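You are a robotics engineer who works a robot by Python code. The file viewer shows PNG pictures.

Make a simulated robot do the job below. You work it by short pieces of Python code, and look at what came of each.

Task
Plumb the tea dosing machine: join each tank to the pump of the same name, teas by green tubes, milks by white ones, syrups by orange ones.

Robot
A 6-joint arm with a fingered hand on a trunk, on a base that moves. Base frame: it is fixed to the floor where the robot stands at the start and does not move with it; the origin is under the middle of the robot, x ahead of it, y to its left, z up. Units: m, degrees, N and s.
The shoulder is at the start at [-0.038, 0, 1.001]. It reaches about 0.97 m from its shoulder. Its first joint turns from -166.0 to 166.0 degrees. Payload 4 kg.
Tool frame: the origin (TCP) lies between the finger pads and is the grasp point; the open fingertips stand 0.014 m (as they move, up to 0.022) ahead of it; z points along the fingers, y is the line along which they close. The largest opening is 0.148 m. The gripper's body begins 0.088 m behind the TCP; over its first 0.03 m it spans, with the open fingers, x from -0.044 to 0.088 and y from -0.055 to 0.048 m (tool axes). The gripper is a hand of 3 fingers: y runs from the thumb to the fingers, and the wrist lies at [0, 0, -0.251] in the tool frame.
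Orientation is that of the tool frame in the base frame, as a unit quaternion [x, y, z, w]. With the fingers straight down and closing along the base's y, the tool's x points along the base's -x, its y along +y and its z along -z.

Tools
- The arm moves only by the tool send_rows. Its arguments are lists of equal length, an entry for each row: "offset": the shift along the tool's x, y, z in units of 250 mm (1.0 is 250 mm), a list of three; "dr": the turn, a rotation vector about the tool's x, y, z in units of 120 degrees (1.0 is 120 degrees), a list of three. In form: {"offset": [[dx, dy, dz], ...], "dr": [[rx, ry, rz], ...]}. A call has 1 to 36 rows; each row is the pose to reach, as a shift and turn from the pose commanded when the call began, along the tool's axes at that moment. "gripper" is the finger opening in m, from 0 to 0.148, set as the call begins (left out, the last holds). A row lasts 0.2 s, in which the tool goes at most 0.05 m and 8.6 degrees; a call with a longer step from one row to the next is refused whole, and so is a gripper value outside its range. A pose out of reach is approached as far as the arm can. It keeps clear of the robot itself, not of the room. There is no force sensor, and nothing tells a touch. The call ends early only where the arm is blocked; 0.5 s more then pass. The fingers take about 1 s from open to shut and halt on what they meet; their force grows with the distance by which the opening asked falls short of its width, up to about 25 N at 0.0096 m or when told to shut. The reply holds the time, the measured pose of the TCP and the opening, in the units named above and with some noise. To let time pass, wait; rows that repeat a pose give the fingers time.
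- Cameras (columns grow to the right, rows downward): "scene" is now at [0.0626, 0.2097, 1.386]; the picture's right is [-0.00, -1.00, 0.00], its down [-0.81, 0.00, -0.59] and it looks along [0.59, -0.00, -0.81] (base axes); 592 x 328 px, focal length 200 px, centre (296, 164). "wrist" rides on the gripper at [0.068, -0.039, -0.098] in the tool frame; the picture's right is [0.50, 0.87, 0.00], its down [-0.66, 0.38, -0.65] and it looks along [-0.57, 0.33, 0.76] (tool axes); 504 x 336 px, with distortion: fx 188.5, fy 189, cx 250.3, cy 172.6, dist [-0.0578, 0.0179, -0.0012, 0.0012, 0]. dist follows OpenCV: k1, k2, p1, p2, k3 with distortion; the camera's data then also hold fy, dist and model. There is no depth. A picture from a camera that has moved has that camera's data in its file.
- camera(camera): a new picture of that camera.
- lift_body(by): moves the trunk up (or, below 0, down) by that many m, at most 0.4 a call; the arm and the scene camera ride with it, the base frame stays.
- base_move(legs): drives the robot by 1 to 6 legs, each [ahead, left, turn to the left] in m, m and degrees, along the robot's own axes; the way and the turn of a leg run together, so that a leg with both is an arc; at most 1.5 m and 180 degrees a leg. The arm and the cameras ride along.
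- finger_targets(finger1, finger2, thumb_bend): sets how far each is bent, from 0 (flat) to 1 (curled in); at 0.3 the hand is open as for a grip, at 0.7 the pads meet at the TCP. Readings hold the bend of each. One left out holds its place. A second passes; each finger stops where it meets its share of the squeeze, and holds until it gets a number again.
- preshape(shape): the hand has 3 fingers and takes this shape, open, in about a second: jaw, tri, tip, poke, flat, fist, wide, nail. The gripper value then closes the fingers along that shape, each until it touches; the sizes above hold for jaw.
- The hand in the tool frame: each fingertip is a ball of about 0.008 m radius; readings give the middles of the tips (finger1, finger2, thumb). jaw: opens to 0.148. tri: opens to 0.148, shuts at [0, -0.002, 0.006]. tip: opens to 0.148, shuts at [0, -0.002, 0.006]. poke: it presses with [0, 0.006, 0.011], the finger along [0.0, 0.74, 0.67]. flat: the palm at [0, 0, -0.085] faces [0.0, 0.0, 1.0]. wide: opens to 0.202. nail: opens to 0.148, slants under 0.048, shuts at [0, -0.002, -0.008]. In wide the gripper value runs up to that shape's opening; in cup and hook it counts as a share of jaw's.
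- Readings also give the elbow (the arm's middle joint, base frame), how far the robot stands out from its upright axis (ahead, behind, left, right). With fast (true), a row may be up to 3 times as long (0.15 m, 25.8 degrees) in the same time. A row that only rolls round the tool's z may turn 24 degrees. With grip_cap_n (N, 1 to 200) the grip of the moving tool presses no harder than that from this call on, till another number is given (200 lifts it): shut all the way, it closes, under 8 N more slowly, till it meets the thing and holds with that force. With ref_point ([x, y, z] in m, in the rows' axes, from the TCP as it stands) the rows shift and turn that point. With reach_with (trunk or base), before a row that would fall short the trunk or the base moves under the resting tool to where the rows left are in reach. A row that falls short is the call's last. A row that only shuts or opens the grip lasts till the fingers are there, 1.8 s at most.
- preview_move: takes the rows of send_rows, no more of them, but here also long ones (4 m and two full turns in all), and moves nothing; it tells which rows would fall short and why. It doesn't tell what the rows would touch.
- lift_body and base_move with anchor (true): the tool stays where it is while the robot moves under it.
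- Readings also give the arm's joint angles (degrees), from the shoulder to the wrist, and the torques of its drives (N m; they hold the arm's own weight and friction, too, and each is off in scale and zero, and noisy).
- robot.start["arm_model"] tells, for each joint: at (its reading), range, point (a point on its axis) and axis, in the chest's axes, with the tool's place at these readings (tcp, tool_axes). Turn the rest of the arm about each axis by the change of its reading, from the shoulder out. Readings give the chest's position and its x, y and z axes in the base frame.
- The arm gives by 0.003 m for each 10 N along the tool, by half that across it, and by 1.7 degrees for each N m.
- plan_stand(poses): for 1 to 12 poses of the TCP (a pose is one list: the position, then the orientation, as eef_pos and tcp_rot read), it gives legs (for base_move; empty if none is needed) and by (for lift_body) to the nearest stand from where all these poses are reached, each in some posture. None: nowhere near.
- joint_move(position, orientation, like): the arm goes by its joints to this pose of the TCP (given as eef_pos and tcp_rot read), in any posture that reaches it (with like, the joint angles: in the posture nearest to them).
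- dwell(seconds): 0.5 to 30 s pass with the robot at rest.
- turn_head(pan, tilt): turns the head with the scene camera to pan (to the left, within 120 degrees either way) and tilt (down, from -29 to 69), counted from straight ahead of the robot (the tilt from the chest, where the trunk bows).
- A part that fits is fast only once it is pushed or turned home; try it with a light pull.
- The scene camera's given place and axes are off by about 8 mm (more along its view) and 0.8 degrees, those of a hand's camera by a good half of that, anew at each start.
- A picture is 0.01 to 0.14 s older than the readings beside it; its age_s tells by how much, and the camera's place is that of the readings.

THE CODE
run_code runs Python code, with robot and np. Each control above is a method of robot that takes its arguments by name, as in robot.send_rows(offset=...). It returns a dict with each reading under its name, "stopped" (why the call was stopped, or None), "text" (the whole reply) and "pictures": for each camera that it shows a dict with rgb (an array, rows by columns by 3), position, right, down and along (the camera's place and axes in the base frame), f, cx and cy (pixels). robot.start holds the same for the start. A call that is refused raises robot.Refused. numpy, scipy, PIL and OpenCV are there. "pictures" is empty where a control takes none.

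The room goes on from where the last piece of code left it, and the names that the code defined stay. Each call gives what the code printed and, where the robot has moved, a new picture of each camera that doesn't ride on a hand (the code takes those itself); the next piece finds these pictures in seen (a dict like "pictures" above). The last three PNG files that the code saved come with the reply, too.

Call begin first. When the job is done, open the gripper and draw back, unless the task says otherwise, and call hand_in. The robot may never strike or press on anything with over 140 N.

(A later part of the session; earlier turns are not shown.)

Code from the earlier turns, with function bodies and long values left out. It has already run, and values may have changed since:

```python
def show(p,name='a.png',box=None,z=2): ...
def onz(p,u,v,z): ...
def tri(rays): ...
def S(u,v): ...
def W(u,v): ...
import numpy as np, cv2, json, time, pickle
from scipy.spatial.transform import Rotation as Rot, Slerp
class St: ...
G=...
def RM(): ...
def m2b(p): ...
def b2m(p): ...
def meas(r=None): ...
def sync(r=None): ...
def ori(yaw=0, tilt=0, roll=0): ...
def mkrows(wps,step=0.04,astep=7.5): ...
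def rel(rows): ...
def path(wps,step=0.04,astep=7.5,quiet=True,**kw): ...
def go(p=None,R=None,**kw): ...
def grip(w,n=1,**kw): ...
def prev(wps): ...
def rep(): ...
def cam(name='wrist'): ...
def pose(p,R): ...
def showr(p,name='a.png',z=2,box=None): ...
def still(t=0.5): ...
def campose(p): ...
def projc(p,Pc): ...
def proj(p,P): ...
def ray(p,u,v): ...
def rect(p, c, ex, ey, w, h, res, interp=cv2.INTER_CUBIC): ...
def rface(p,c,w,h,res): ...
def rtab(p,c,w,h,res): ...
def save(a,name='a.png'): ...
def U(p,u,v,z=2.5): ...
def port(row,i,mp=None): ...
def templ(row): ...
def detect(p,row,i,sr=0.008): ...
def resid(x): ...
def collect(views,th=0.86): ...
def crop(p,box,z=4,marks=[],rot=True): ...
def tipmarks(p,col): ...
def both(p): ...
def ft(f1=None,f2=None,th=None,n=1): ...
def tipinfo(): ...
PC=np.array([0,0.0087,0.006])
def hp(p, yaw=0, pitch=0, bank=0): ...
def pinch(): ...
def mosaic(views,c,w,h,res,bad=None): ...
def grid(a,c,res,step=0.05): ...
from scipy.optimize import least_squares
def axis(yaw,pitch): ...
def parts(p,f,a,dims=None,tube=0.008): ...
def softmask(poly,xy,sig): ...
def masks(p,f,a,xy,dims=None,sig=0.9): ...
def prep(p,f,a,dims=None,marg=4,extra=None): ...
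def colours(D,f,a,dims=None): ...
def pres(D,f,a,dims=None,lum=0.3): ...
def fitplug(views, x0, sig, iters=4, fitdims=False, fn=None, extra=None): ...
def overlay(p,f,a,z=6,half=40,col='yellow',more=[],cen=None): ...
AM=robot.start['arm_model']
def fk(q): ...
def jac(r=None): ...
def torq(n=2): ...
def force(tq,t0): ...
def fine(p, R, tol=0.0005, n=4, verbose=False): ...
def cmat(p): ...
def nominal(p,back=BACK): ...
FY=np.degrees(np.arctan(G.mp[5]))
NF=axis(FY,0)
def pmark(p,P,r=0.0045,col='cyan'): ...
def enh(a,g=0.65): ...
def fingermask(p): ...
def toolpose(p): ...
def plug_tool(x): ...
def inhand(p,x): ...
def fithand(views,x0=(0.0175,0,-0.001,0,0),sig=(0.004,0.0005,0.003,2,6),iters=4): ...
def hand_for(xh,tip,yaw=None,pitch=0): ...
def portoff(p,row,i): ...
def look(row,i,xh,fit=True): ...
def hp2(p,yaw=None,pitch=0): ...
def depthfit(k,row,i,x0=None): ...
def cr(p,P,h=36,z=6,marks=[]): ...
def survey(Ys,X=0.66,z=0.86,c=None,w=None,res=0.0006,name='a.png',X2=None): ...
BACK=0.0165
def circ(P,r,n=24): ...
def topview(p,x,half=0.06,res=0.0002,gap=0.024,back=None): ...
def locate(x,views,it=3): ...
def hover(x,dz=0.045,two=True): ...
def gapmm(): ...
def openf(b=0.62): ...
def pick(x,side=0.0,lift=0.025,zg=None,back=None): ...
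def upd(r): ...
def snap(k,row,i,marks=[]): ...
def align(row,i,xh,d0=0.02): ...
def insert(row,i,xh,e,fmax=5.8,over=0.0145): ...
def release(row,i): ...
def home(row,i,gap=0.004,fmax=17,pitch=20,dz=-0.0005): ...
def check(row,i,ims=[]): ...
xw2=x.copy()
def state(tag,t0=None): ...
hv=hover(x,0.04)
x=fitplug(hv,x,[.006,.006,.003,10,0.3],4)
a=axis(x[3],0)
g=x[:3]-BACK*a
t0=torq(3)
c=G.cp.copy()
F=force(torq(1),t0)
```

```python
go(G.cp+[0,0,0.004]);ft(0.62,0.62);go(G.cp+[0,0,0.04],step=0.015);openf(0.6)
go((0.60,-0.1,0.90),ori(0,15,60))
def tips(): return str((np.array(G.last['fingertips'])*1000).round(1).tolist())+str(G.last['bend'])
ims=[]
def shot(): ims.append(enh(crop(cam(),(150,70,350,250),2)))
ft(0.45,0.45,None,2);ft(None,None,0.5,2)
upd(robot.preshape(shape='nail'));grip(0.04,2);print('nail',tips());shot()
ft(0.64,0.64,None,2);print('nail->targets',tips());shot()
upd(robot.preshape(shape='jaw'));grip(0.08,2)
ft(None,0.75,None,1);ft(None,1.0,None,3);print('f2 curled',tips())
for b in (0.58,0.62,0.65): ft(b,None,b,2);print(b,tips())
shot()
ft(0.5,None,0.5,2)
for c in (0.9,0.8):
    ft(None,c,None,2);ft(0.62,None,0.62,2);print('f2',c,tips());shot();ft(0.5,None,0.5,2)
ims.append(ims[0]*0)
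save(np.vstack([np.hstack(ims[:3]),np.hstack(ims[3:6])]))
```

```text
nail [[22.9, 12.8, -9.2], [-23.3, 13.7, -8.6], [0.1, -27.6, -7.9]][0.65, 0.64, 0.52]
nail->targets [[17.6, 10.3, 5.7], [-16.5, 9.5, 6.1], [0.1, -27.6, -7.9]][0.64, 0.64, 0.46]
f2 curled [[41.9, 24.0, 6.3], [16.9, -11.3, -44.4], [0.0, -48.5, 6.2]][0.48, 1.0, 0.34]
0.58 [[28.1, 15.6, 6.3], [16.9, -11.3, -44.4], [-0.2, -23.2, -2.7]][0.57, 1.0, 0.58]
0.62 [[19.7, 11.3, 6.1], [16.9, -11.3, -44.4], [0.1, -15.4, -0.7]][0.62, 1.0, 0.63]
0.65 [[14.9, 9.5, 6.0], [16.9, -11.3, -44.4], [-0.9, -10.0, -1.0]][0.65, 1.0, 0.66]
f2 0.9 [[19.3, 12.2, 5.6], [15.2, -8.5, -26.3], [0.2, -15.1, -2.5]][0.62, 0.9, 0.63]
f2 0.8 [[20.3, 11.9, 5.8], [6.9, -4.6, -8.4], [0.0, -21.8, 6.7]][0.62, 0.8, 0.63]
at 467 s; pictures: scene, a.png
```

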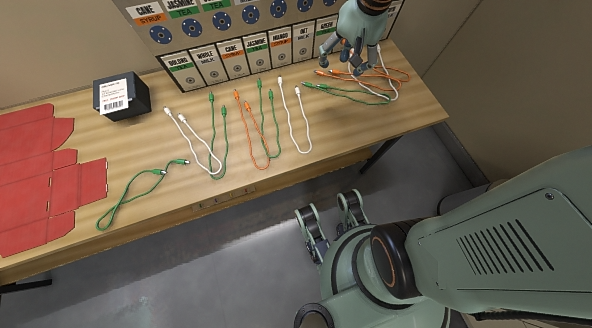

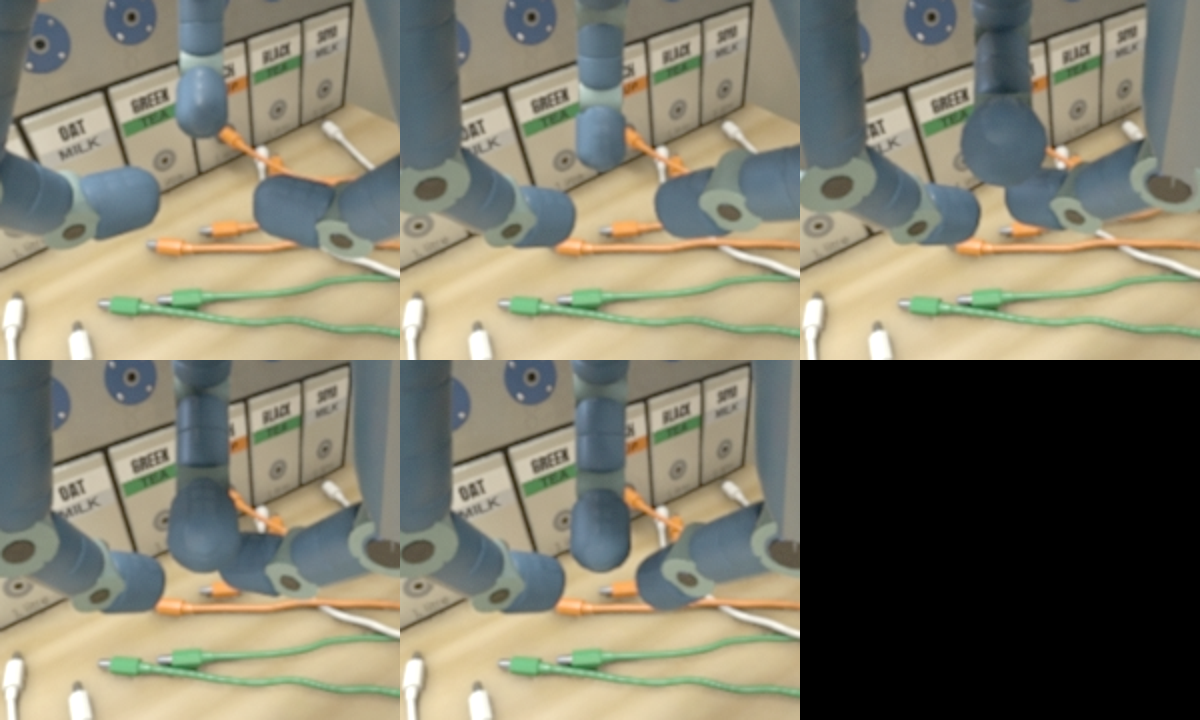

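```python
ft(0.45,0.45,0.45,2);upd(robot.preshape(shape='jaw'));grip(0.08,2);ft(None,None,0.75,1);ft(None,None,1.0,3);openf(0.61);print(tipinfo())
lib7=r'''
def ik(p,R,q0,shift=(0,0,0),r=None):
    r=r or G.last;Cc=RM().T@np.array(r['chest axes']).T;c=b2m(r['chest position'])+np.array(shift)
    pc=Cc.T@(np.array(p)-c);Rc=Cc.T@R;q=np.array(q0,float)
    for it in range(60):
        pp,RR,ax,pt=fk(q);e=np.r_[pc-pp,0.3*Rot.from_matrix(Rc@RR.T).as_rotvec()]
        if np.linalg.norm(e)<2e-4: break
        J=np.vstack([np.cross(ax,pp-pt).T,0.3*ax.T]);dq=J.T@np.linalg.solve(J@J.T+1e-5*np.eye(6),e)
        dq*=min(1,0.3/np.abs(dq).max());q+=np.degrees(dq)
    return q,np.linalg.norm(e)
def sim(wps,shift=(0,0,0),verbose=True):
    q=np.array(G.last['joint angles'],float);Q=[q];E=0
    for p,R in mkrows(wps,0.02,4):
        q,e=ik(p,R,q,shift);Q.append(q);E=max(E,e)
    Q=np.array(Q);rg=np.array(AM['range']);m=np.minimum(Q-rg[:,0],rg[:,1]-Q);m[:,2]=99
    ok=m.min()>2 and E<1e-3 and np.abs(np.diff(Q,axis=0)).max()<20
    if verbose or not ok: print('sim ok',ok,'end',Q[-1].round(0),'margin',m.min(0).round(0),'min|q6|',np.abs(Q[:,5]).min().round(0),'maxstep',np.abs(np.diff(Q,axis=0)).max().round(0),'E',round(E,4))
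    return ok
def sgo(wps,**kw):
    if not sim(wps,verbose=False): raise RuntimeError('path not ok')
    return path(wps,**kw)
TB=40
def hb(p,yaw=0,pitch=0,c=None):
    R=ori(yaw,TB+pitch,-90);return np.array(p,float)-R@(PC if c is None else c),R
'''
exec(lib7);open('lib7.py','w').write(lib7)
rep()
W_=[((0.62,-0.2,0.88),ori(20,25,90)),((0.62,-0.2,0.88),ori(30,30,180)),hb((0.66,-0.12,0.83),45)]
sim(W_);sim(W_+[hb((0.71,-0.06,0.715),50)]);sim(W_+[hb((0.71,-0.06,0.715),50),hb((0.78,-0.159,0.753),1)]);sim(W_+[hb((0.78,-0.315,0.753),1)]);sim(W_+[hb((0.78,-0.315,0.753),1),hb((0.79,-0.393,0.905),1)])
p=G.shots[-7] if 0 else None
```

```text
r [25.6 25.1 28.4] z [  5.6   5.6 -37.7] gap 27.6 mid [ 0.1 13.   5.6] bend [0.6, 0.61, 1.0]
t 477.6 p [ 0.6001 -0.1007  0.9022] err [ 0.1 -0.7  2.2] aerr [ 0.  -0.2 -0.3] w 0.0371 q [10.5, -11.7, 0.0, 111.5, 6.3, 51.5, -42.5]
sim ok True end [ 29.   4.   0. 113.  59.  54.  70.] margin [127.  72.  99.  34. 105.  59. 101.] min|q6| 49.0 maxstep 5.0 E 0.0001
sim ok True end [ 18.  19.   0. 110.  70.  43.  57.] margin [127.  72.  99.  34.  94.  59. 101.] min|q6| 43.0 maxstep 5.0 E 0.0001
sim ok True end [ 15.  16.   0. 107.  75.  13.  96.] margin [127.  72.  99.  34.  83.  59.  76.] min|q6| 13.0 maxstep 7.0 E 0.0001
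sim ok True end [32. 25.  0. 94. 67. 28. 95.] margin [127.  72.  99.  34.  96.  59.  77.] min|q6| 28.0 maxstep 5.0 E 0.0001
sim ok True end [ 41.  25.   0.  69.  44.  50. 120.] margin [123.  72.  99.  34.  96.  59.  52.] min|q6| 28.0 maxstep 5.0 E 0.0001
at 478 s; pictures: scene
```

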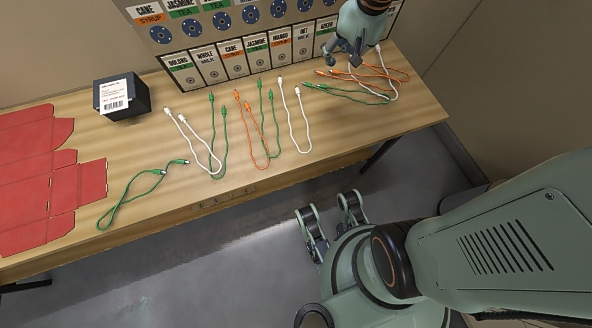

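```python
ZA=0.7118
sgo(W_);still();rep()
sgo([hb((0.70,-0.07,0.76),50)]);still();rep();k=cam()
showr(k,'a.png',2)
c=(0.70,-0.08,ZA);save(grid(enh(rtab(k,c,0.24,0.2,0.0003)),c,0.0003,0.02),'b.png')
tp,tR=k['tcp']
for nm,(u,v) in dict(PIP=(585,322),DIP=(473,292)).items():
    o,d=U(k,u,v,2);o=tR.T@(o-tp);d=tR.T@d;x_=o+d*(0.008-o[0])/d[0];x_[0]=0;print(nm,x_.round(4),(ori(0,40,-90)@(x_-PC)).round(4))
```

```text
t 484.1 p [ 0.661  -0.1181  0.8428] err [-1.  -0.1  2.6] aerr [-0.2  0.1 -0. ] w 0.0365 q [28.7, 4.0, 0.0, 112.5, 59.0, 54.2, 70.3]
t 485.7 p [ 0.7001 -0.0686  0.7721] err [-1.7 -0.7  1.9] aerr [ 0.1 -0.  -0.4] w 0.0364 q [19.8, 13.7, 0.0, 110.3, 64.7, 47.0, 63.8]
PIP [ 0.     -0.0258 -0.0378] [-0.0017 -0.      0.0557]
DIP [ 0.      0.0075 -0.0321] [-0.0236 -0.      0.03  ]
at 486 s; pictures: scene, a.png, b.png
```

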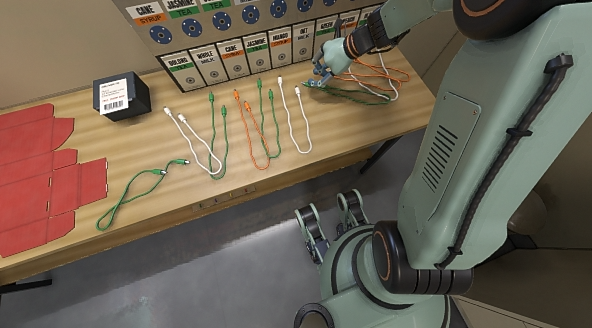

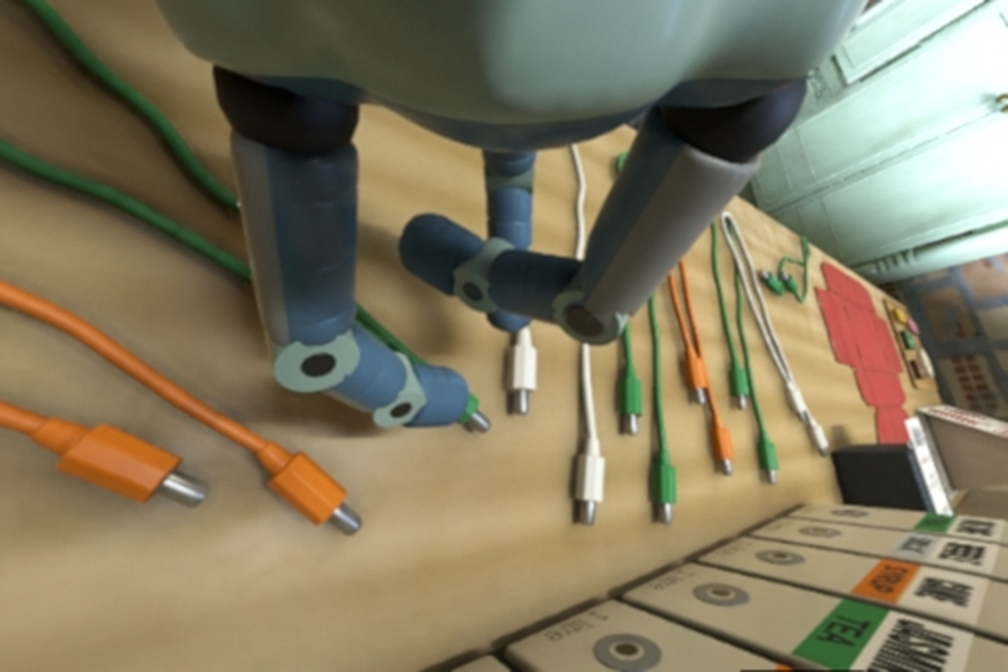

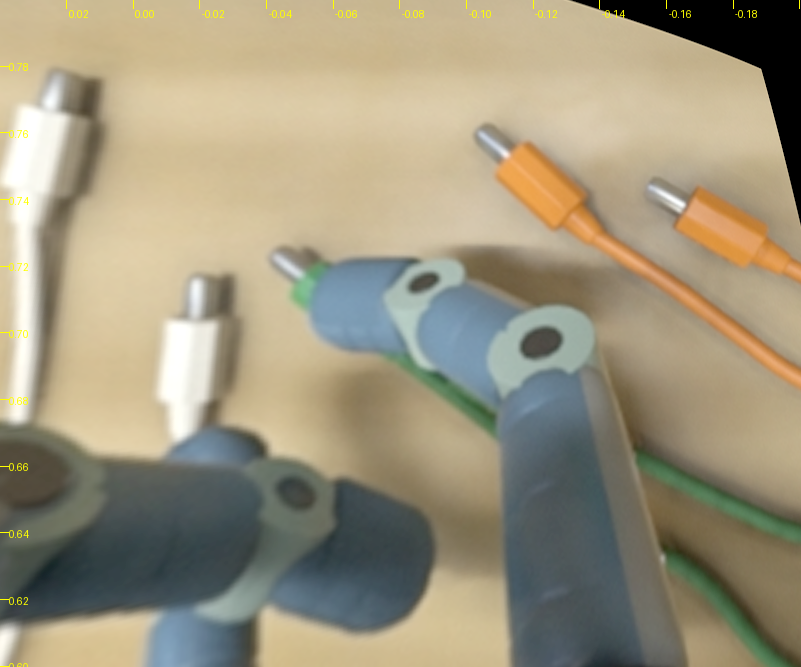

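```python
lib8=r'''
def hoverB(x,dz=0.04):
    x=np.array(x,float);a=axis(x[3],0);n=np.array([-a[1],a[0],0]);g=x[:3]-0.016*a
    hi=max(pinch()[2],ZA+dz+0.03);vs=[]
    q=g-0.02*a-0.025*n;q[2]=ZA+dz;q[0]=min(q[0],0.785)
    p0=pinch()
    W=[(G.cp+[0,0,max(0,hi-p0[2])],G.cR),hb((q[0],q[1],hi),x[3]),hb(q,x[3])]
    sgo(W);still();vs.append(cam())
    q=g-0.014*a-0.008*n;q[2]=ZA+dz-0.012
    sgo([hb(q,x[3])]);still();vs.append(cam())
    return vs
'''
exec(lib8);open('lib8.py','w').write(lib8)
x=np.array([0.7165,-0.052,ZA,52,0])
hv=hoverB(x);x=locate(x,hv);print(x.round(4),G.fit['cost'])
save(np.hstack([topview(hv[0],x,gap=0.024)]+[enh(overlay(hv[1],x[:3],axis(*x[3:]),5.0084,60))[:601,:601]]) if 0 else topview(hv[0],x,gap=0.024))
save(np.hstack([enh(overlay(p,x[:3],axis(*x[3:]),5,60)) for p in hv]),'b.png')
```

```text
[ 7.16600e-01 -5.35000e-02  7.11600e-01  5.11918e+01 -2.35000e-02] 1.096120789857615
at 489 s; pictures: scene, a.png, b.png
```

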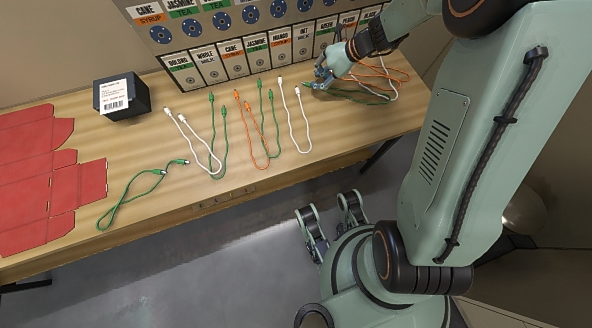

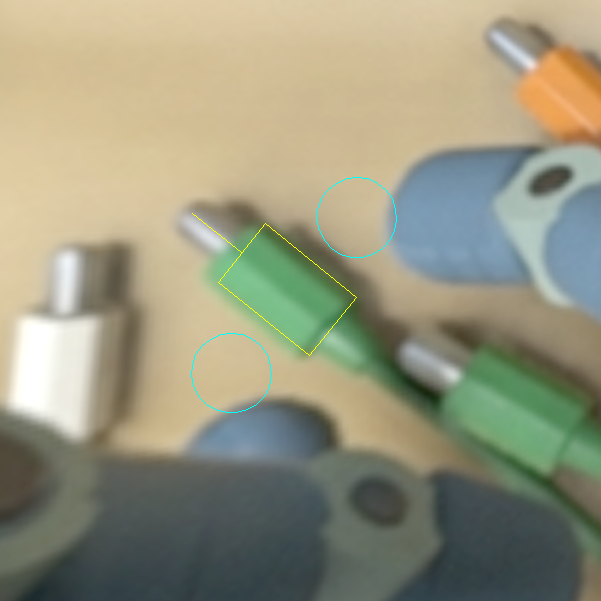

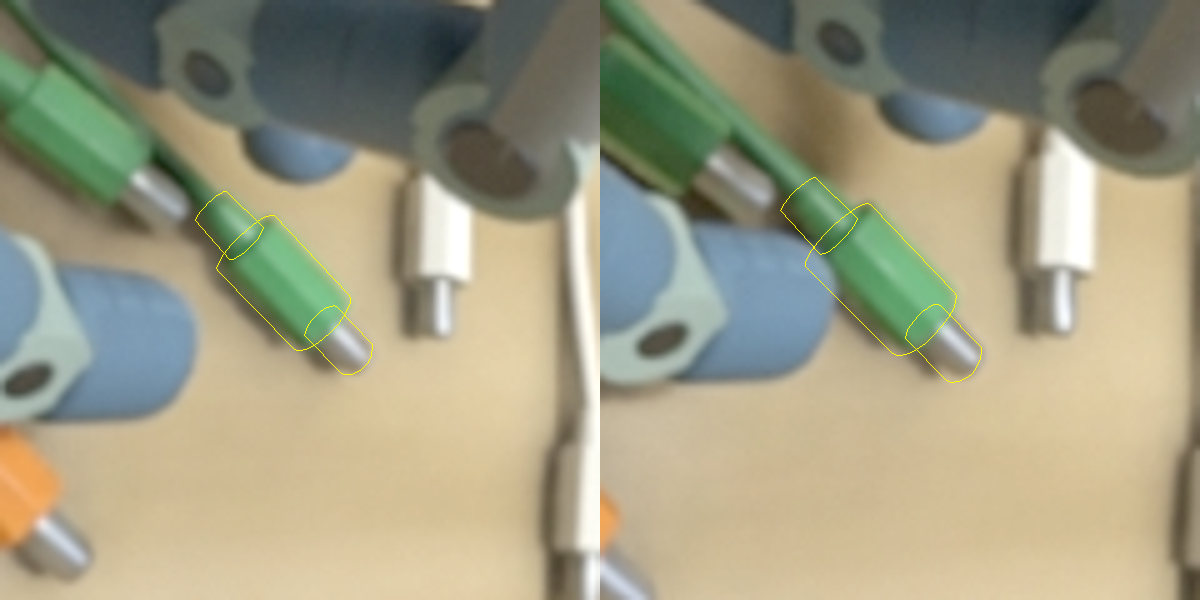

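```python
def tipmid():
    T=np.array(G.last['fingertips']);p_,R_=meas();return p_+R_@(T[0]+T[1])/2
G.ims=[]
def shotB(): 
    k=cam();G.ims.append(enh(crop(k,(200,95,290,185),4)));return k
a=axis(x[3],0);g=x[:3]-0.0185*a;g[2]=0.7205
ft(0.62,0.62)
go(*hb(g+[0,0,0.012],x[3]),step=0.012);t0=torq(2);go(*hb(g,x[3]),step=0.006);print(force(torq(2),t0).round(1),tipmid().round(4));shotB()
ft(0.642,0.642);print(tipinfo())
for i in range(10):
    g[2]-=0.0012;go(*hb(g,x[3]));F=force(torq(2),t0);print(round(g[2],4),tipmid().round(4),F.round(1))
    if F[2]>1.5: break
shotB()
ft(0.70,0.70,None,2);print(tipinfo(),force(torq(2),t0).round(1));shotB()
go(G.cp+[0,0,0.012],step=0.004);still();print(tipinfo(),force(torq(2),t0).round(1));kb=shotB()
save(np.hstack(G.ims))
```

```text
[ 0.1 -0.1 -0. ] [ 0.7019 -0.0701  0.7227]
r [19.5 19.6 28.4] z [  6.1   6.1 -37.7] gap 18.3 mid [-0.1  9.4  6.1] bend [0.64, 0.64, 1.0]
0.7193 [ 0.704  -0.0686  0.7207] [ 0.5  0.  -0.6]
0.7181 [ 0.7026 -0.0692  0.7199] [ 0.5 -0.1 -0.2]
0.7169 [ 0.7036 -0.068   0.7189] [ 0.8  0.2 -0.9]
0.7157 [ 0.7036 -0.0697  0.7176] [ 0.9  0.4 -1.1]
0.7145 [ 0.7029 -0.0672  0.7159] [ 0.8  0.3 -0.5]
0.7133 [ 0.7034 -0.0695  0.7156] [ 1.1  0.5 -1.4]
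0.7121 [ 0.7041 -0.0682  0.7139] [ 0.9  0.3 -0.9]
0.7109 [ 0.7048 -0.0677  0.714 ] [1.3 0.6 2.2]
r [15.6 14.4 28.4] z [  7.8   8.2 -37.7] gap 10.1 mid [0.4 7.4 8. ] bend [0.65, 0.65, 1.0] [ 0.3 -0.7  4.5]
r [15.7 17.7 28.4] z [  9.8   8.5 -37.7] gap 12.0 mid [-1.4  9.   9.2] bend [0.64, 0.64, 1.0] [ 0.2  0.2 -0.4]
at 506 s; pictures: scene, a.png
```

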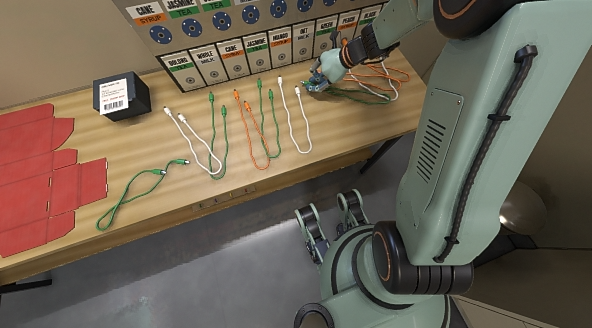

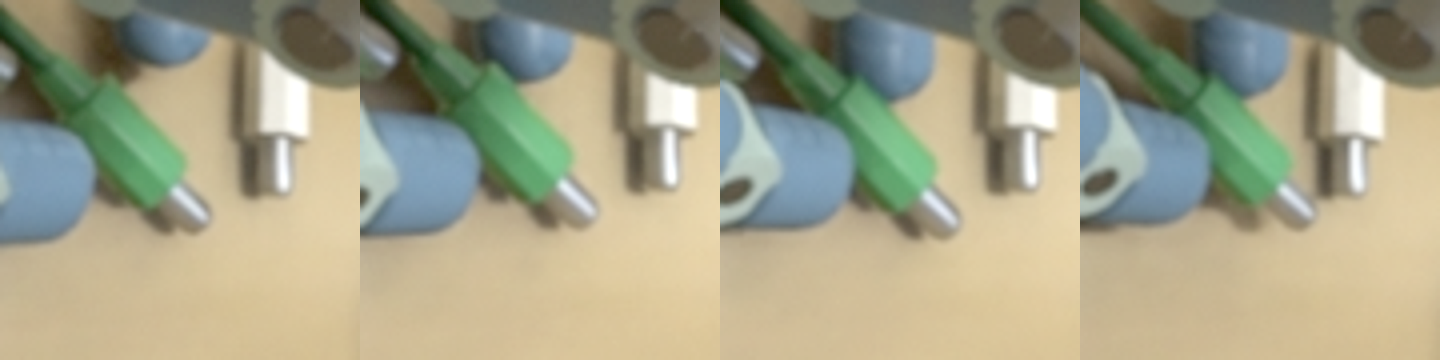

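```python
RHA=ori(0,25,90);PCA2=np.array([0,0.0045,0.010])
RH=ori(0,TB,-90);PC2=np.array([0,0.008,0.009])
def fithand(views,x0=(0.015,0,-0.002,0,0),sig=(0.004,0.0007,0.003,3,6),iters=4):
    G.usefm=True
    return fitplug(views,x0,sig,iters,fn=inhand)
def state(tag,t0=None,x0=(0.015,0,-0.002,0,0),wait=True):
    if wait: still()
    k=cam();xh=fithand([k],x0=x0,iters=3);T=np.array(G.last['fingertips']);mid=RH@((T[0]+T[1])/2-PC2)
    print(tag,'plug',(xh[:3]*1000).round(1),xh[3:].round(1),'tips',(mid*1000).round(1),'rel z %.1f'%((xh[2]-mid[2])*1000),'gap %.1f'%gapmm(),force(torq(1),t0).round(1) if t0 is not None else '','cost %.2f'%G.fit['cost'])
    G.ims.append(enh(overlay(k,*inhand(k,xh),4,45)));return xh
G.ims=[]
xh=state('a',t0)
go(G.cp+[0,0,0.015],step=0.008);xh=state('b',t0)
still(6);xh=state('c',t0)
xd=None
G.usefm=True;xd=fitplug([G.shots[-1]],xh,(0.004,0.0005,0.001,3,3),4,True,fn=inhand);print(xd.round(4))
save(np.hstack(G.ims))
```

```text
a plug [20.5  2.7 -6. ] [ 0.7 -0.3] tips [-0.7  1.4 -0.8] rel z -5.2 gap 12.0 [ 0.1 -0.3 -0.1] cost 0.97
b plug [20.1  1.9 -4.2] [ 3.  -0.9] tips [-0.7  1.4 -0.8] rel z -3.4 gap 12.0 [-0.  -0.  -0.2] cost 1.08
c plug [20.1  1.9 -4.1] [ 3.  -0.9] tips [-0.7  1.4 -0.8] rel z -3.4 gap 12.0 [ 0.3 -0.1  0.1] cost 1.09
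[ 2.0100e-02  1.9000e-03 -4.1000e-03  3.1945e+00 -1.4200e+00  1.2400e-02
  4.9000e-03  2.0700e-02  7.7000e-03  1.3100e-02  4.2000e-03]
at 514 s; pictures: scene, a.png
```

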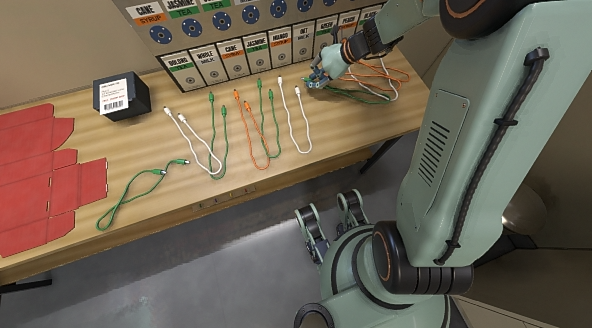

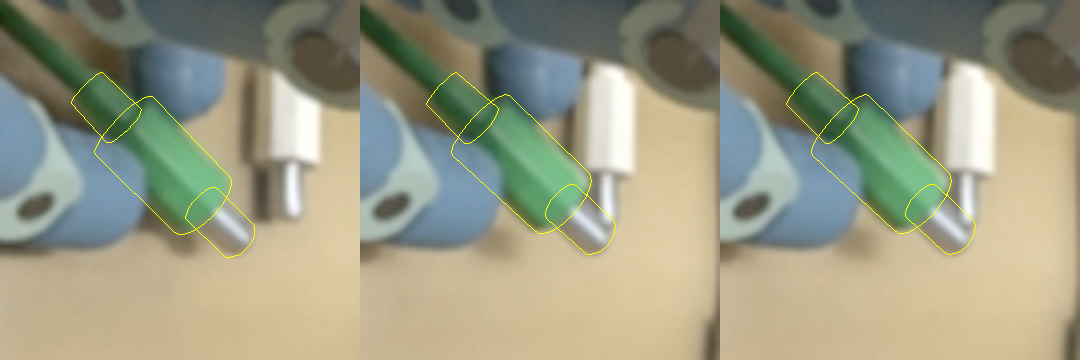

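```python
G.dims=np.array([0.0125,0.0045,0.0228,0.0077,0.011,0.0043])
def setdown(zt=0.7165):
    dz=tipmid()[2]-zt
    if dz>0.006: go(G.cp-[0,0,dz-0.005],step=0.012)
    t0=torq(2)
    for i in range(8):
        go(G.cp-[0,0,0.0015]);F=force(torq(1),t0)
        if F[2]>1.2 or tipmid()[2]<0.7145: break
    ft(0.645,0.645);go(G.cp+[0,0,0.003]);ft(0.62,0.62);go(G.cp+[0,0,0.04],step=0.015);openf(0.62)
setdown()
sgo([hb((0.70,-0.15,0.83),30),hb((0.72,-0.36,0.83),0)]);still();k=cam();showr(k,'c.png',2)
x=np.array([0.809,-0.376,ZA,-12,0])
hv=hoverB(x,0.05);x=locate(x,hv);print(x.round(4),G.fit['cost']);rep()
save(topview(hv[0],x,gap=0.024))
save(np.hstack([enh(overlay(p,x[:3],axis(*x[3:]),5,60)) for p in hv]),'b.png')
```

```text
[  0.8007  -0.3753   0.7119 -14.312   -0.1626] 0.7513853099399289
t 528.0 p [ 0.7779 -0.3789  0.7625] err [-2.8 -0.7  2.5] aerr [0.1 0.2 0.1] w 0.0367 q [34.9, 27.0, 0.0, 90.7, 61.3, 23.0, 108.9]
at 528 s; pictures: scene, c.png, a.png, b.png
```

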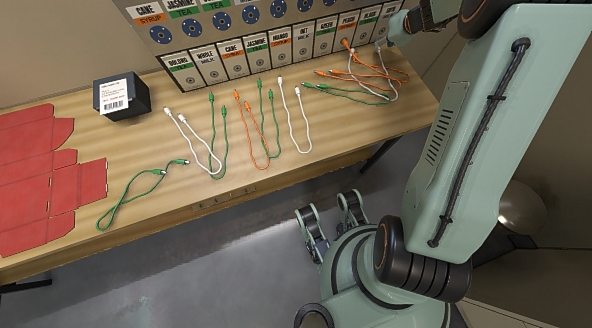

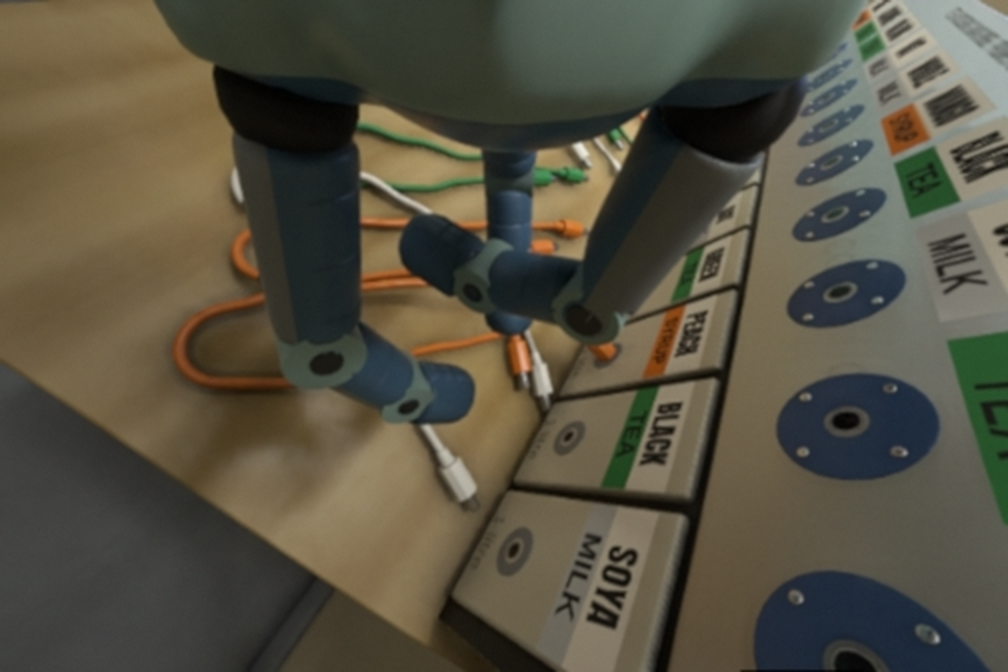

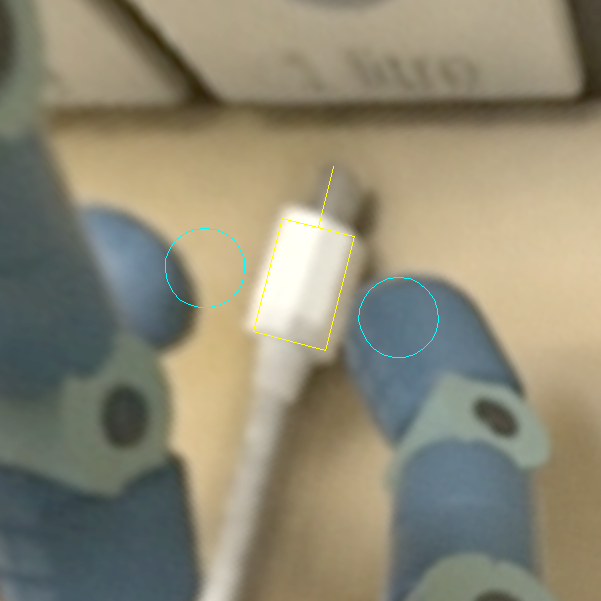

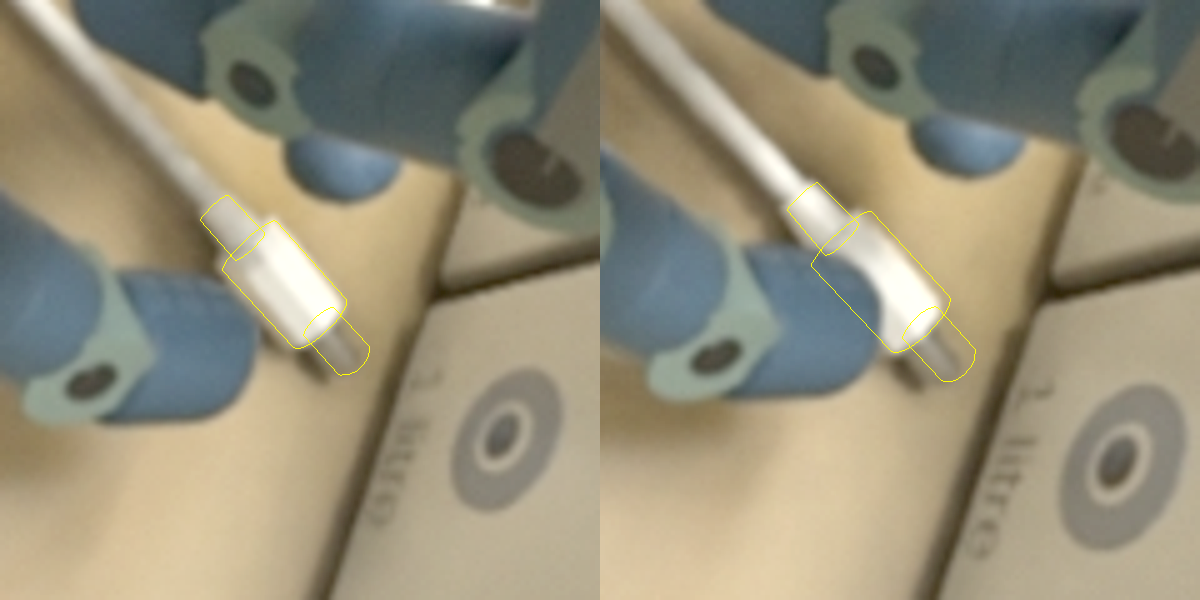

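```python
lib9=r'''
def hand_x0():
    T=np.array(G.last['fingertips']);mid=RH@((T[0]+T[1])/2-PC2);return mid
def fitnow(k,xh=None,iters=3):
    T=np.array(k['tips']);mid=RH@((T[0]+T[1])/2-PC2)
    x0=(0.016,mid[1],-0.003,0,0) if xh is None else (xh[0],mid[1],xh[2],0.5*xh[3],xh[4])
    G.usefm=True
    return fitplug([k],x0,(0.005,0.0005,0.003,3,8),iters,fn=inhand),mid
def state(tag,t0=None,xh=None,wait=True):
    if wait: still()
    k=cam();xh,mid=fitnow(k,xh)
    print(tag,'plug',(xh[:3]*1000).round(1),xh[3:].round(1),'tips',(mid*1000).round(1),'rel z %.1f'%((xh[2]-mid[2])*1000),'gap %.1f'%gapmm(),force(torq(1),t0).round(1) if t0 is not None else '','cost %.2f'%G.fit['cost'])
    G.ims.append(enh(overlay(k,*inhand(k,xh),4,45)));return xh
def pickB(x,back=0.0145,side=0.0,lift=0.02,sq=0.70,zt=0.7125,b0=0.62):
    G.ims=[];a=axis(x[3],0);n=np.array([-a[1],a[0],0]);g=x[:3]-back*a;g[2]=zt+0.008
    ft(b0,b0)
    sgo([hb(g+side*n+[0,0,0.018],x[3])],step=0.02);t0=torq(2);go(*hb(g+side*n,x[3]),step=0.006);F=force(torq(2),t0)
    if np.linalg.norm(F)>3.5: shotB();save(np.hstack(G.ims));raise RuntimeError('touch early %s'%F)
    ft(0.642,0.642);g[2]=zt+0.0035;go(*hb(g,x[3]));F0=force(torq(2),t0)
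    if F0[2]>1.5: F0[2]=0
    else:
        for i in range(7):
            g[2]-=0.0012;go(*hb(g,x[3]));F=force(torq(2),t0)
            if F[2]-min(F0[2],0)>1.3: break
    print('down',round(g[2],4),tipmid().round(4),F.round(1));shotB()
    ft(sq,sq,None,2);print('shut',tipinfo(),force(torq(1),t0).round(1));shotB()
    go(G.cp+[0,0,0.008],step=0.004);go(G.cp+[0,0,lift-0.008],step=0.01)
    xh=state('up',t0);save(np.hstack(G.ims))
    if not 7<gapmm()<16: raise RuntimeError('no plug?')
    return xh
def hand_for(xh,tip,yaw=None,pitch=0):
    yaw=FY if yaw is None else yaw
    f,a=plug_tool(xh);t=f+a*G.dims[0]
    R=Rot.from_euler('z',yaw,degrees=True).as_matrix()@Rot.from_euler('y',xh[4]-pitch,degrees=True).as_matrix()@Rot.from_euler('z',-xh[3],degrees=True).as_matrix()@RH
    return np.array(tip)-R@t,R
def look(row,i,xh,fit=True):
    k=cam()
    if fit: xh,mid=fitnow(k,xh)
    L=portoff(k,row,i);own=[l for l in L if l[0]==i]
    if own: G.dl=own[0][1]
    elif L and getattr(G,'dlport',None)!=(row,i): G.dl=np.mean([l[1] for l in L],0)
    elif not L and getattr(G,'dlport',None)!=(row,i): G.dl=np.zeros(3)
    if own: G.dlport=(row,i)
    f,a=inhand(k,xh);e=f+a*G.dims[0]-(port(row,i)+G.dl)
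    print(' hand',(xh[:3]*1000).round(1),xh[3:].round(1),'ports',[(l[0],(l[1][1:]*1000).round(1).tolist()) for l in L],'tip-port',(e*1000).round(1),'axis',np.degrees([np.arctan2(a[1],a[0]),np.arcsin(a[2])]).round(1),'gap %.1f'%gapmm())
    return k,xh,e
'''
exec(lib9);open('lib9.py','w').write(lib9)
xh=pickB(x)
P=port('T',10)
go(G.cp+[-0.01,0,0.01]);sgo([hand_for(xh,P-0.025*NF)],step=0.015);still()
k,xh,e=look('T',10,xh)
save(enh(overlay(k,*inhand(k,xh),5,70,more=[pmark(k,P),pmark(k,P,0.014)])),'b.png')
```

```text
down 0.71 [ 0.7839 -0.3724  0.7141] [ 2.2 -1.1  1.7]
shut r [15.6 14.2 28.4] z [  6.9   6.8 -37.7] gap 11.1 mid [0.7 6.2 6.8] bend [0.66, 0.66, 1.0] [ 0.9 -1.   1.7]
up plug [16.4  1.5 -0.9] [-1.4 -2.9] tips [-1.4  0.6  1.2] rel z -2.1 gap 11.3 [ 0.7 -0.3 -0.9] cost 0.84
 hand [15.8  1.6  1.4] [-3.  -8.3] ports [(10, [0.2, -2.0])] tip-port [-28.1  -2.    4.1] axis [-0.8 -5.3] gap 11.0
at 545 s; pictures: scene, a.png, b.png
```

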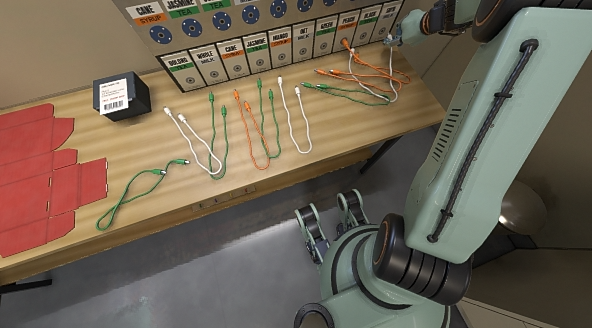

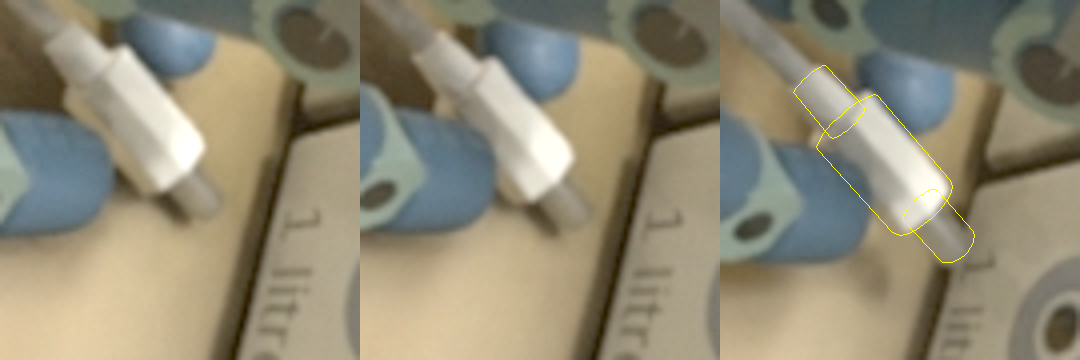

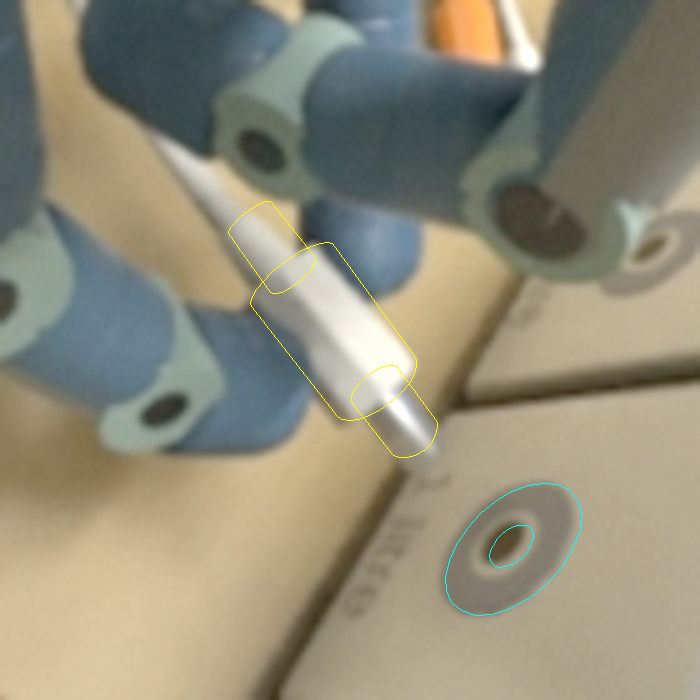

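```python
kk=k
allv=[p for p in G.shots[6:] if p['name']=='wrist']
# thin out near-duplicate poses
keep=[]
for p in allv:
    if all(np.linalg.norm(p['tcp'][0]-q['tcp'][0])>0.012 or Rot.from_matrix(p['tcp'][1].T@q['tcp'][1]).magnitude()>0.1 for q in keep): keep.append(p)
obs=[o for o in collect(keep,0.9) if not(o[1]=='T' and o[2]==8 and o[0]['id']>40)]
obs=[o for o in obs if abs((port(o[1],o[2])-campose(o[0])[0])@NF)/np.linalg.norm(port(o[1],o[2])-campose(o[0])[0])>0.35]
print(len(keep),len(obs),len(set(o[0]['id'] for o in obs)))
cnt={}
for o in obs: cnt[o[0]['id']]=cnt.get(o[0]['id'],0)+1
wt=np.repeat([1/np.sqrt(1+0.5*cnt[o[0]['id']]) for o in obs],2)
x00=np.r_[G.cal['wrist'],G.mp]
sol=least_squares(lambda x:resid(x)*wt,x00,loss='soft_l1',f_scale=0.4,x_scale=0.01)
e_=resid(sol.x).reshape(-1,2);print('rms',np.sqrt((e_**2).mean()).round(3),(sol.x[:3]*1000).round(2),np.degrees(sol.x[3:6]).round(2),sol.x[6:].round(5))
print('old',(x00[:3]*1000).round(2),np.degrees(x00[3:6]).round(2),x00[6:].round(5))
for id_ in sorted(cnt)[-14:]:
    j=[i for i,o in enumerate(obs) if o[0]['id']==id_];print(id_,len(j),e_[j].mean(0).round(2))
G.cal['wrist']=sol.x[:6].copy();G.mp=sol.x[6:].copy();FY=np.degrees(np.arctan(G.mp[5]));NF=axis(FY,0)
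save(enh(crop(kk,(195,75,275,165),10)))
```

```text
74 222 62
rms 0.471 [ 1.19  5.16 -9.12] [-0.3   0.11  0.11] [0.81307 0.3085  0.75323 0.90602 0.07796 0.01584]
old [ 1.42  4.22 -8.94] [-0.45  0.16  0.13] [0.81291 0.30879 0.75292 0.90537 0.07795 0.01669]
134 4 [ 0.35 -0.2 ]
135 5 [ 0.72 -0.25]
136 2 [0.15 0.4 ]
137 1 [-0.66  0.58]
138 2 [ 0.3  -0.44]
141 2 [-0.54  0.24]
144 1 [0.82 0.17]
154 7 [-0.12  0.01]
169 3 [-0.25 -0.29]
170 1 [-0.05 -0.94]
171 1 [-0.9   0.05]
172 1 [0.19 0.89]
174 1 [0.79 0.82]
175 1 [-0.84 -0.79]
at 545 s; pictures: a.png
```

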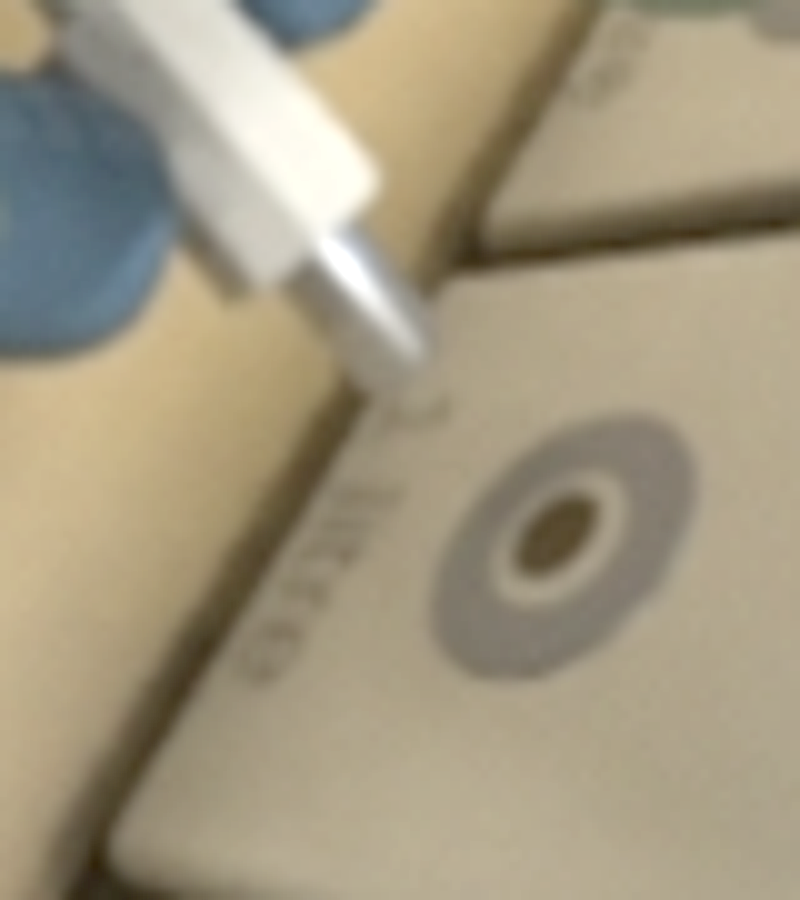

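```python
lib10=r'''
def nconv(I,w,s1,s2=6):
    return (cv2.GaussianBlur(I*w[...,None],(0,0),s1)+1e-4*cv2.GaussianBlur(I*w[...,None],(0,0),s2))/(cv2.GaussianBlur(w,(0,0),s1)+1e-4*cv2.GaussianBlur(w,(0,0),s2)+1e-14)[...,None]
def prep2(p,f,a,dims=None,marg=3.0):
    P=np.vstack(parts(p,f,a,dims));H,Wd=p['rgb'].shape[:2]
    x0,y0=np.maximum(P.min(0)-10,0).astype(int);x1,y1=np.minimum(P.max(0)+11,[Wd,H]).astype(int)
    xx,yy=np.meshgrid(np.arange(x0,x1),np.arange(y0,y1));xy=np.stack([xx.ravel(),yy.ravel()],1).astype(float)
    I=p['rgb'][y0:y1,x0:x1].astype(np.float32);sh=xx.shape
    ds=[softmask(q,xy,1)[1].reshape(sh) for q in parts(p,f,a,dims)]
    dall=np.min(ds,0);d=np.min(ds[:3],0)
    fm=fingermask(p)[y0:y1,x0:x1]
    bg=nconv(I,((dall>marg-1)&~fm).astype(np.float32),1.6)
    e=marg-1.3
    ins=[(ds[0]<-min(e,1.7))&(ds[1]>e),(ds[1]<-e)&(ds[0]>0),(ds[2]<-min(e,1.7))&(ds[1]>0)]
    fg=np.stack([nconv(I,(m&~fm).astype(np.float32),1.6) if (m&~fm).sum()>2 else bg for m in ins],2)
    k=(((np.abs(d)<marg)|((np.abs(ds[1])<marg)&(ds[0]<0)))&~fm).ravel()
    return dict(p=p,xy=xy[k],I=I.reshape(-1,3)[k].astype(float),bg=bg.reshape(-1,3)[k].astype(float),fg=fg.reshape(-1,3,3)[k].astype(float))
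def pres2(D,f,a,dims=None,lum=0.45):
    m=masks(D['p'],f,a,D['xy'],dims,sig=1.0)[0]
    J=D['bg']*(1-m.sum(1))[:,None]+(m[:,:,None]*D['fg']).sum(1);r=D['I']-J
    u=J/(np.linalg.norm(J,axis=1,keepdims=True)+1e-6)
    return (r-(1-lum)*u*(r*u).sum(1,keepdims=True)).ravel()/5.
def refine(views,x,x0,sig,fn=None,iters=6,fitdims=False):
    fn=fn or (lambda p,x:(x[:3],axis(x[3],x[4])))
    x=np.array(x,float);x0=np.array(x0,float);sig=np.array(sig,float);sc=np.array([1e-3]*3+[1,1.])
    if fitdims: x=np.r_[x,G.dims];x0=np.r_[x0,G.dims];sig=np.r_[sig,[0.002]*6];sc=np.r_[sc,[1e-3]*6]
    for it in range(iters):
        dm=x[5:] if fitdims else None
        Ds=[prep2(p,*fn(p,x),dm,marg=3.8 if it<2 else 3.0) for p in views]
        def F(z):
            y=x+z*sc;dm=y[5:] if fitdims else None
            r=np.concatenate([pres2(D,*fn(D['p'],y),dm) for D in Ds])
            r=np.sign(r)*np.sqrt(2*(np.sqrt(1+r*r)-1))
            return np.r_[r*0.4,(y-x0)/sig]
        z=np.zeros(len(x))
        for j in range(2):
            f0=F(z);J=np.stack([(F(z+0.05*e)-f0)/0.05 for e in np.eye(len(z))],1)
            dz=-np.linalg.solve(J.T@J+0.05*np.eye(len(z)),J.T@f0);z=z+dz*min(1,2.5/np.abs(dz).max())
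        x=x+z*sc
    G.fit=dict(cost=float(np.sqrt((f0**2).mean())*2.5),sd=np.sqrt(np.diag(np.linalg.inv(J.T@J))))
    return x
def fitnow(k,xh=None,iters=2):
    T=np.array(k['tips']);mid=RH@((T[0]+T[1])/2-PC2)
    x0=np.array((0.016,mid[1],mid[2]-0.0025,0,0) if xh is None else (xh[0],mid[1],mid[2]-0.0025,0,0.5*xh[4]))
    G.usefm=True;sg=(0.005,0.0005,0.002,2.5,7)
    x=fitplug([k],x0,sg,iters,fn=inhand) if xh is None else np.array(xh)
    return refine([k],x,x0,sg,fn=inhand),mid
'''
exec(lib10);open('lib10.py','w').write(lib10)
tests=[G.shots[i] for i in (165,166,168)]+G.shots[-2:]
ims=[];t_=time.time()
for k in tests:
    xh_,mid=fitnow(k);print(k['id'],(xh_[:3]*1000).round(1),xh_[3:].round(1),(mid*1000).round(1),round(G.fit['cost'],2),G.fit['sd'].round(2))
    ims.append(enh(overlay(k,*inhand(k,xh_),6,38)))
    xd=refine([k],xh_,xh_,(0.002,0.0002,0.0005,2,2),fn=inhand,fitdims=True,iters=5);print('   dims',(xd[5:]*1000).round(1))
ims.append(ims[0]*0)
save(np.vstack([np.hstack(ims[:3]),np.hstack(ims[3:])]));print(time.time()-t_)
```

```text
165 [19.7  2.2 -3.9] [ 1.7 -4.1] [-0.7  1.4 -0.8] 0.84 [0.29 0.37 0.59 0.59 0.92]
   dims [14.2  3.2 21.3  7.5 12.1  4.3]
166 [19.7  2.2 -3.9] [ 1.6 -3.8] [-0.7  1.4 -0.8] 0.82 [0.29 0.37 0.59 0.59 0.91]
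   dims [14.1  3.2 21.3  7.4 12.2  4.3]
168 [19.6  2.3 -3.8] [ 1.7 -0.1] [-0.7  1.4 -0.8] 1.15 [0.27 0.33 0.57 0.52 0.87]
   dims [13.3  4.2 23.4  7.6 10.4  4.1]
174 [15.4  0.8  0.3] [-1.4 -4.5] [-1.4  0.6  1.2] 0.73 [0.22 0.32 0.47 0.74 1.12]
   dims [13.7  3.2 23.5  7.6 10.1  4.1]
175 [15.1  0.6  1.2] [-3.4 -3.1] [-1.   0.4  1.6] 0.87 [0.24 0.33 0.5  0.95 1.45]
   dims [13.9  3.2 22.6  8.  11.   4.4]
7.047440052032471
at 545 s; pictures: a.png
```

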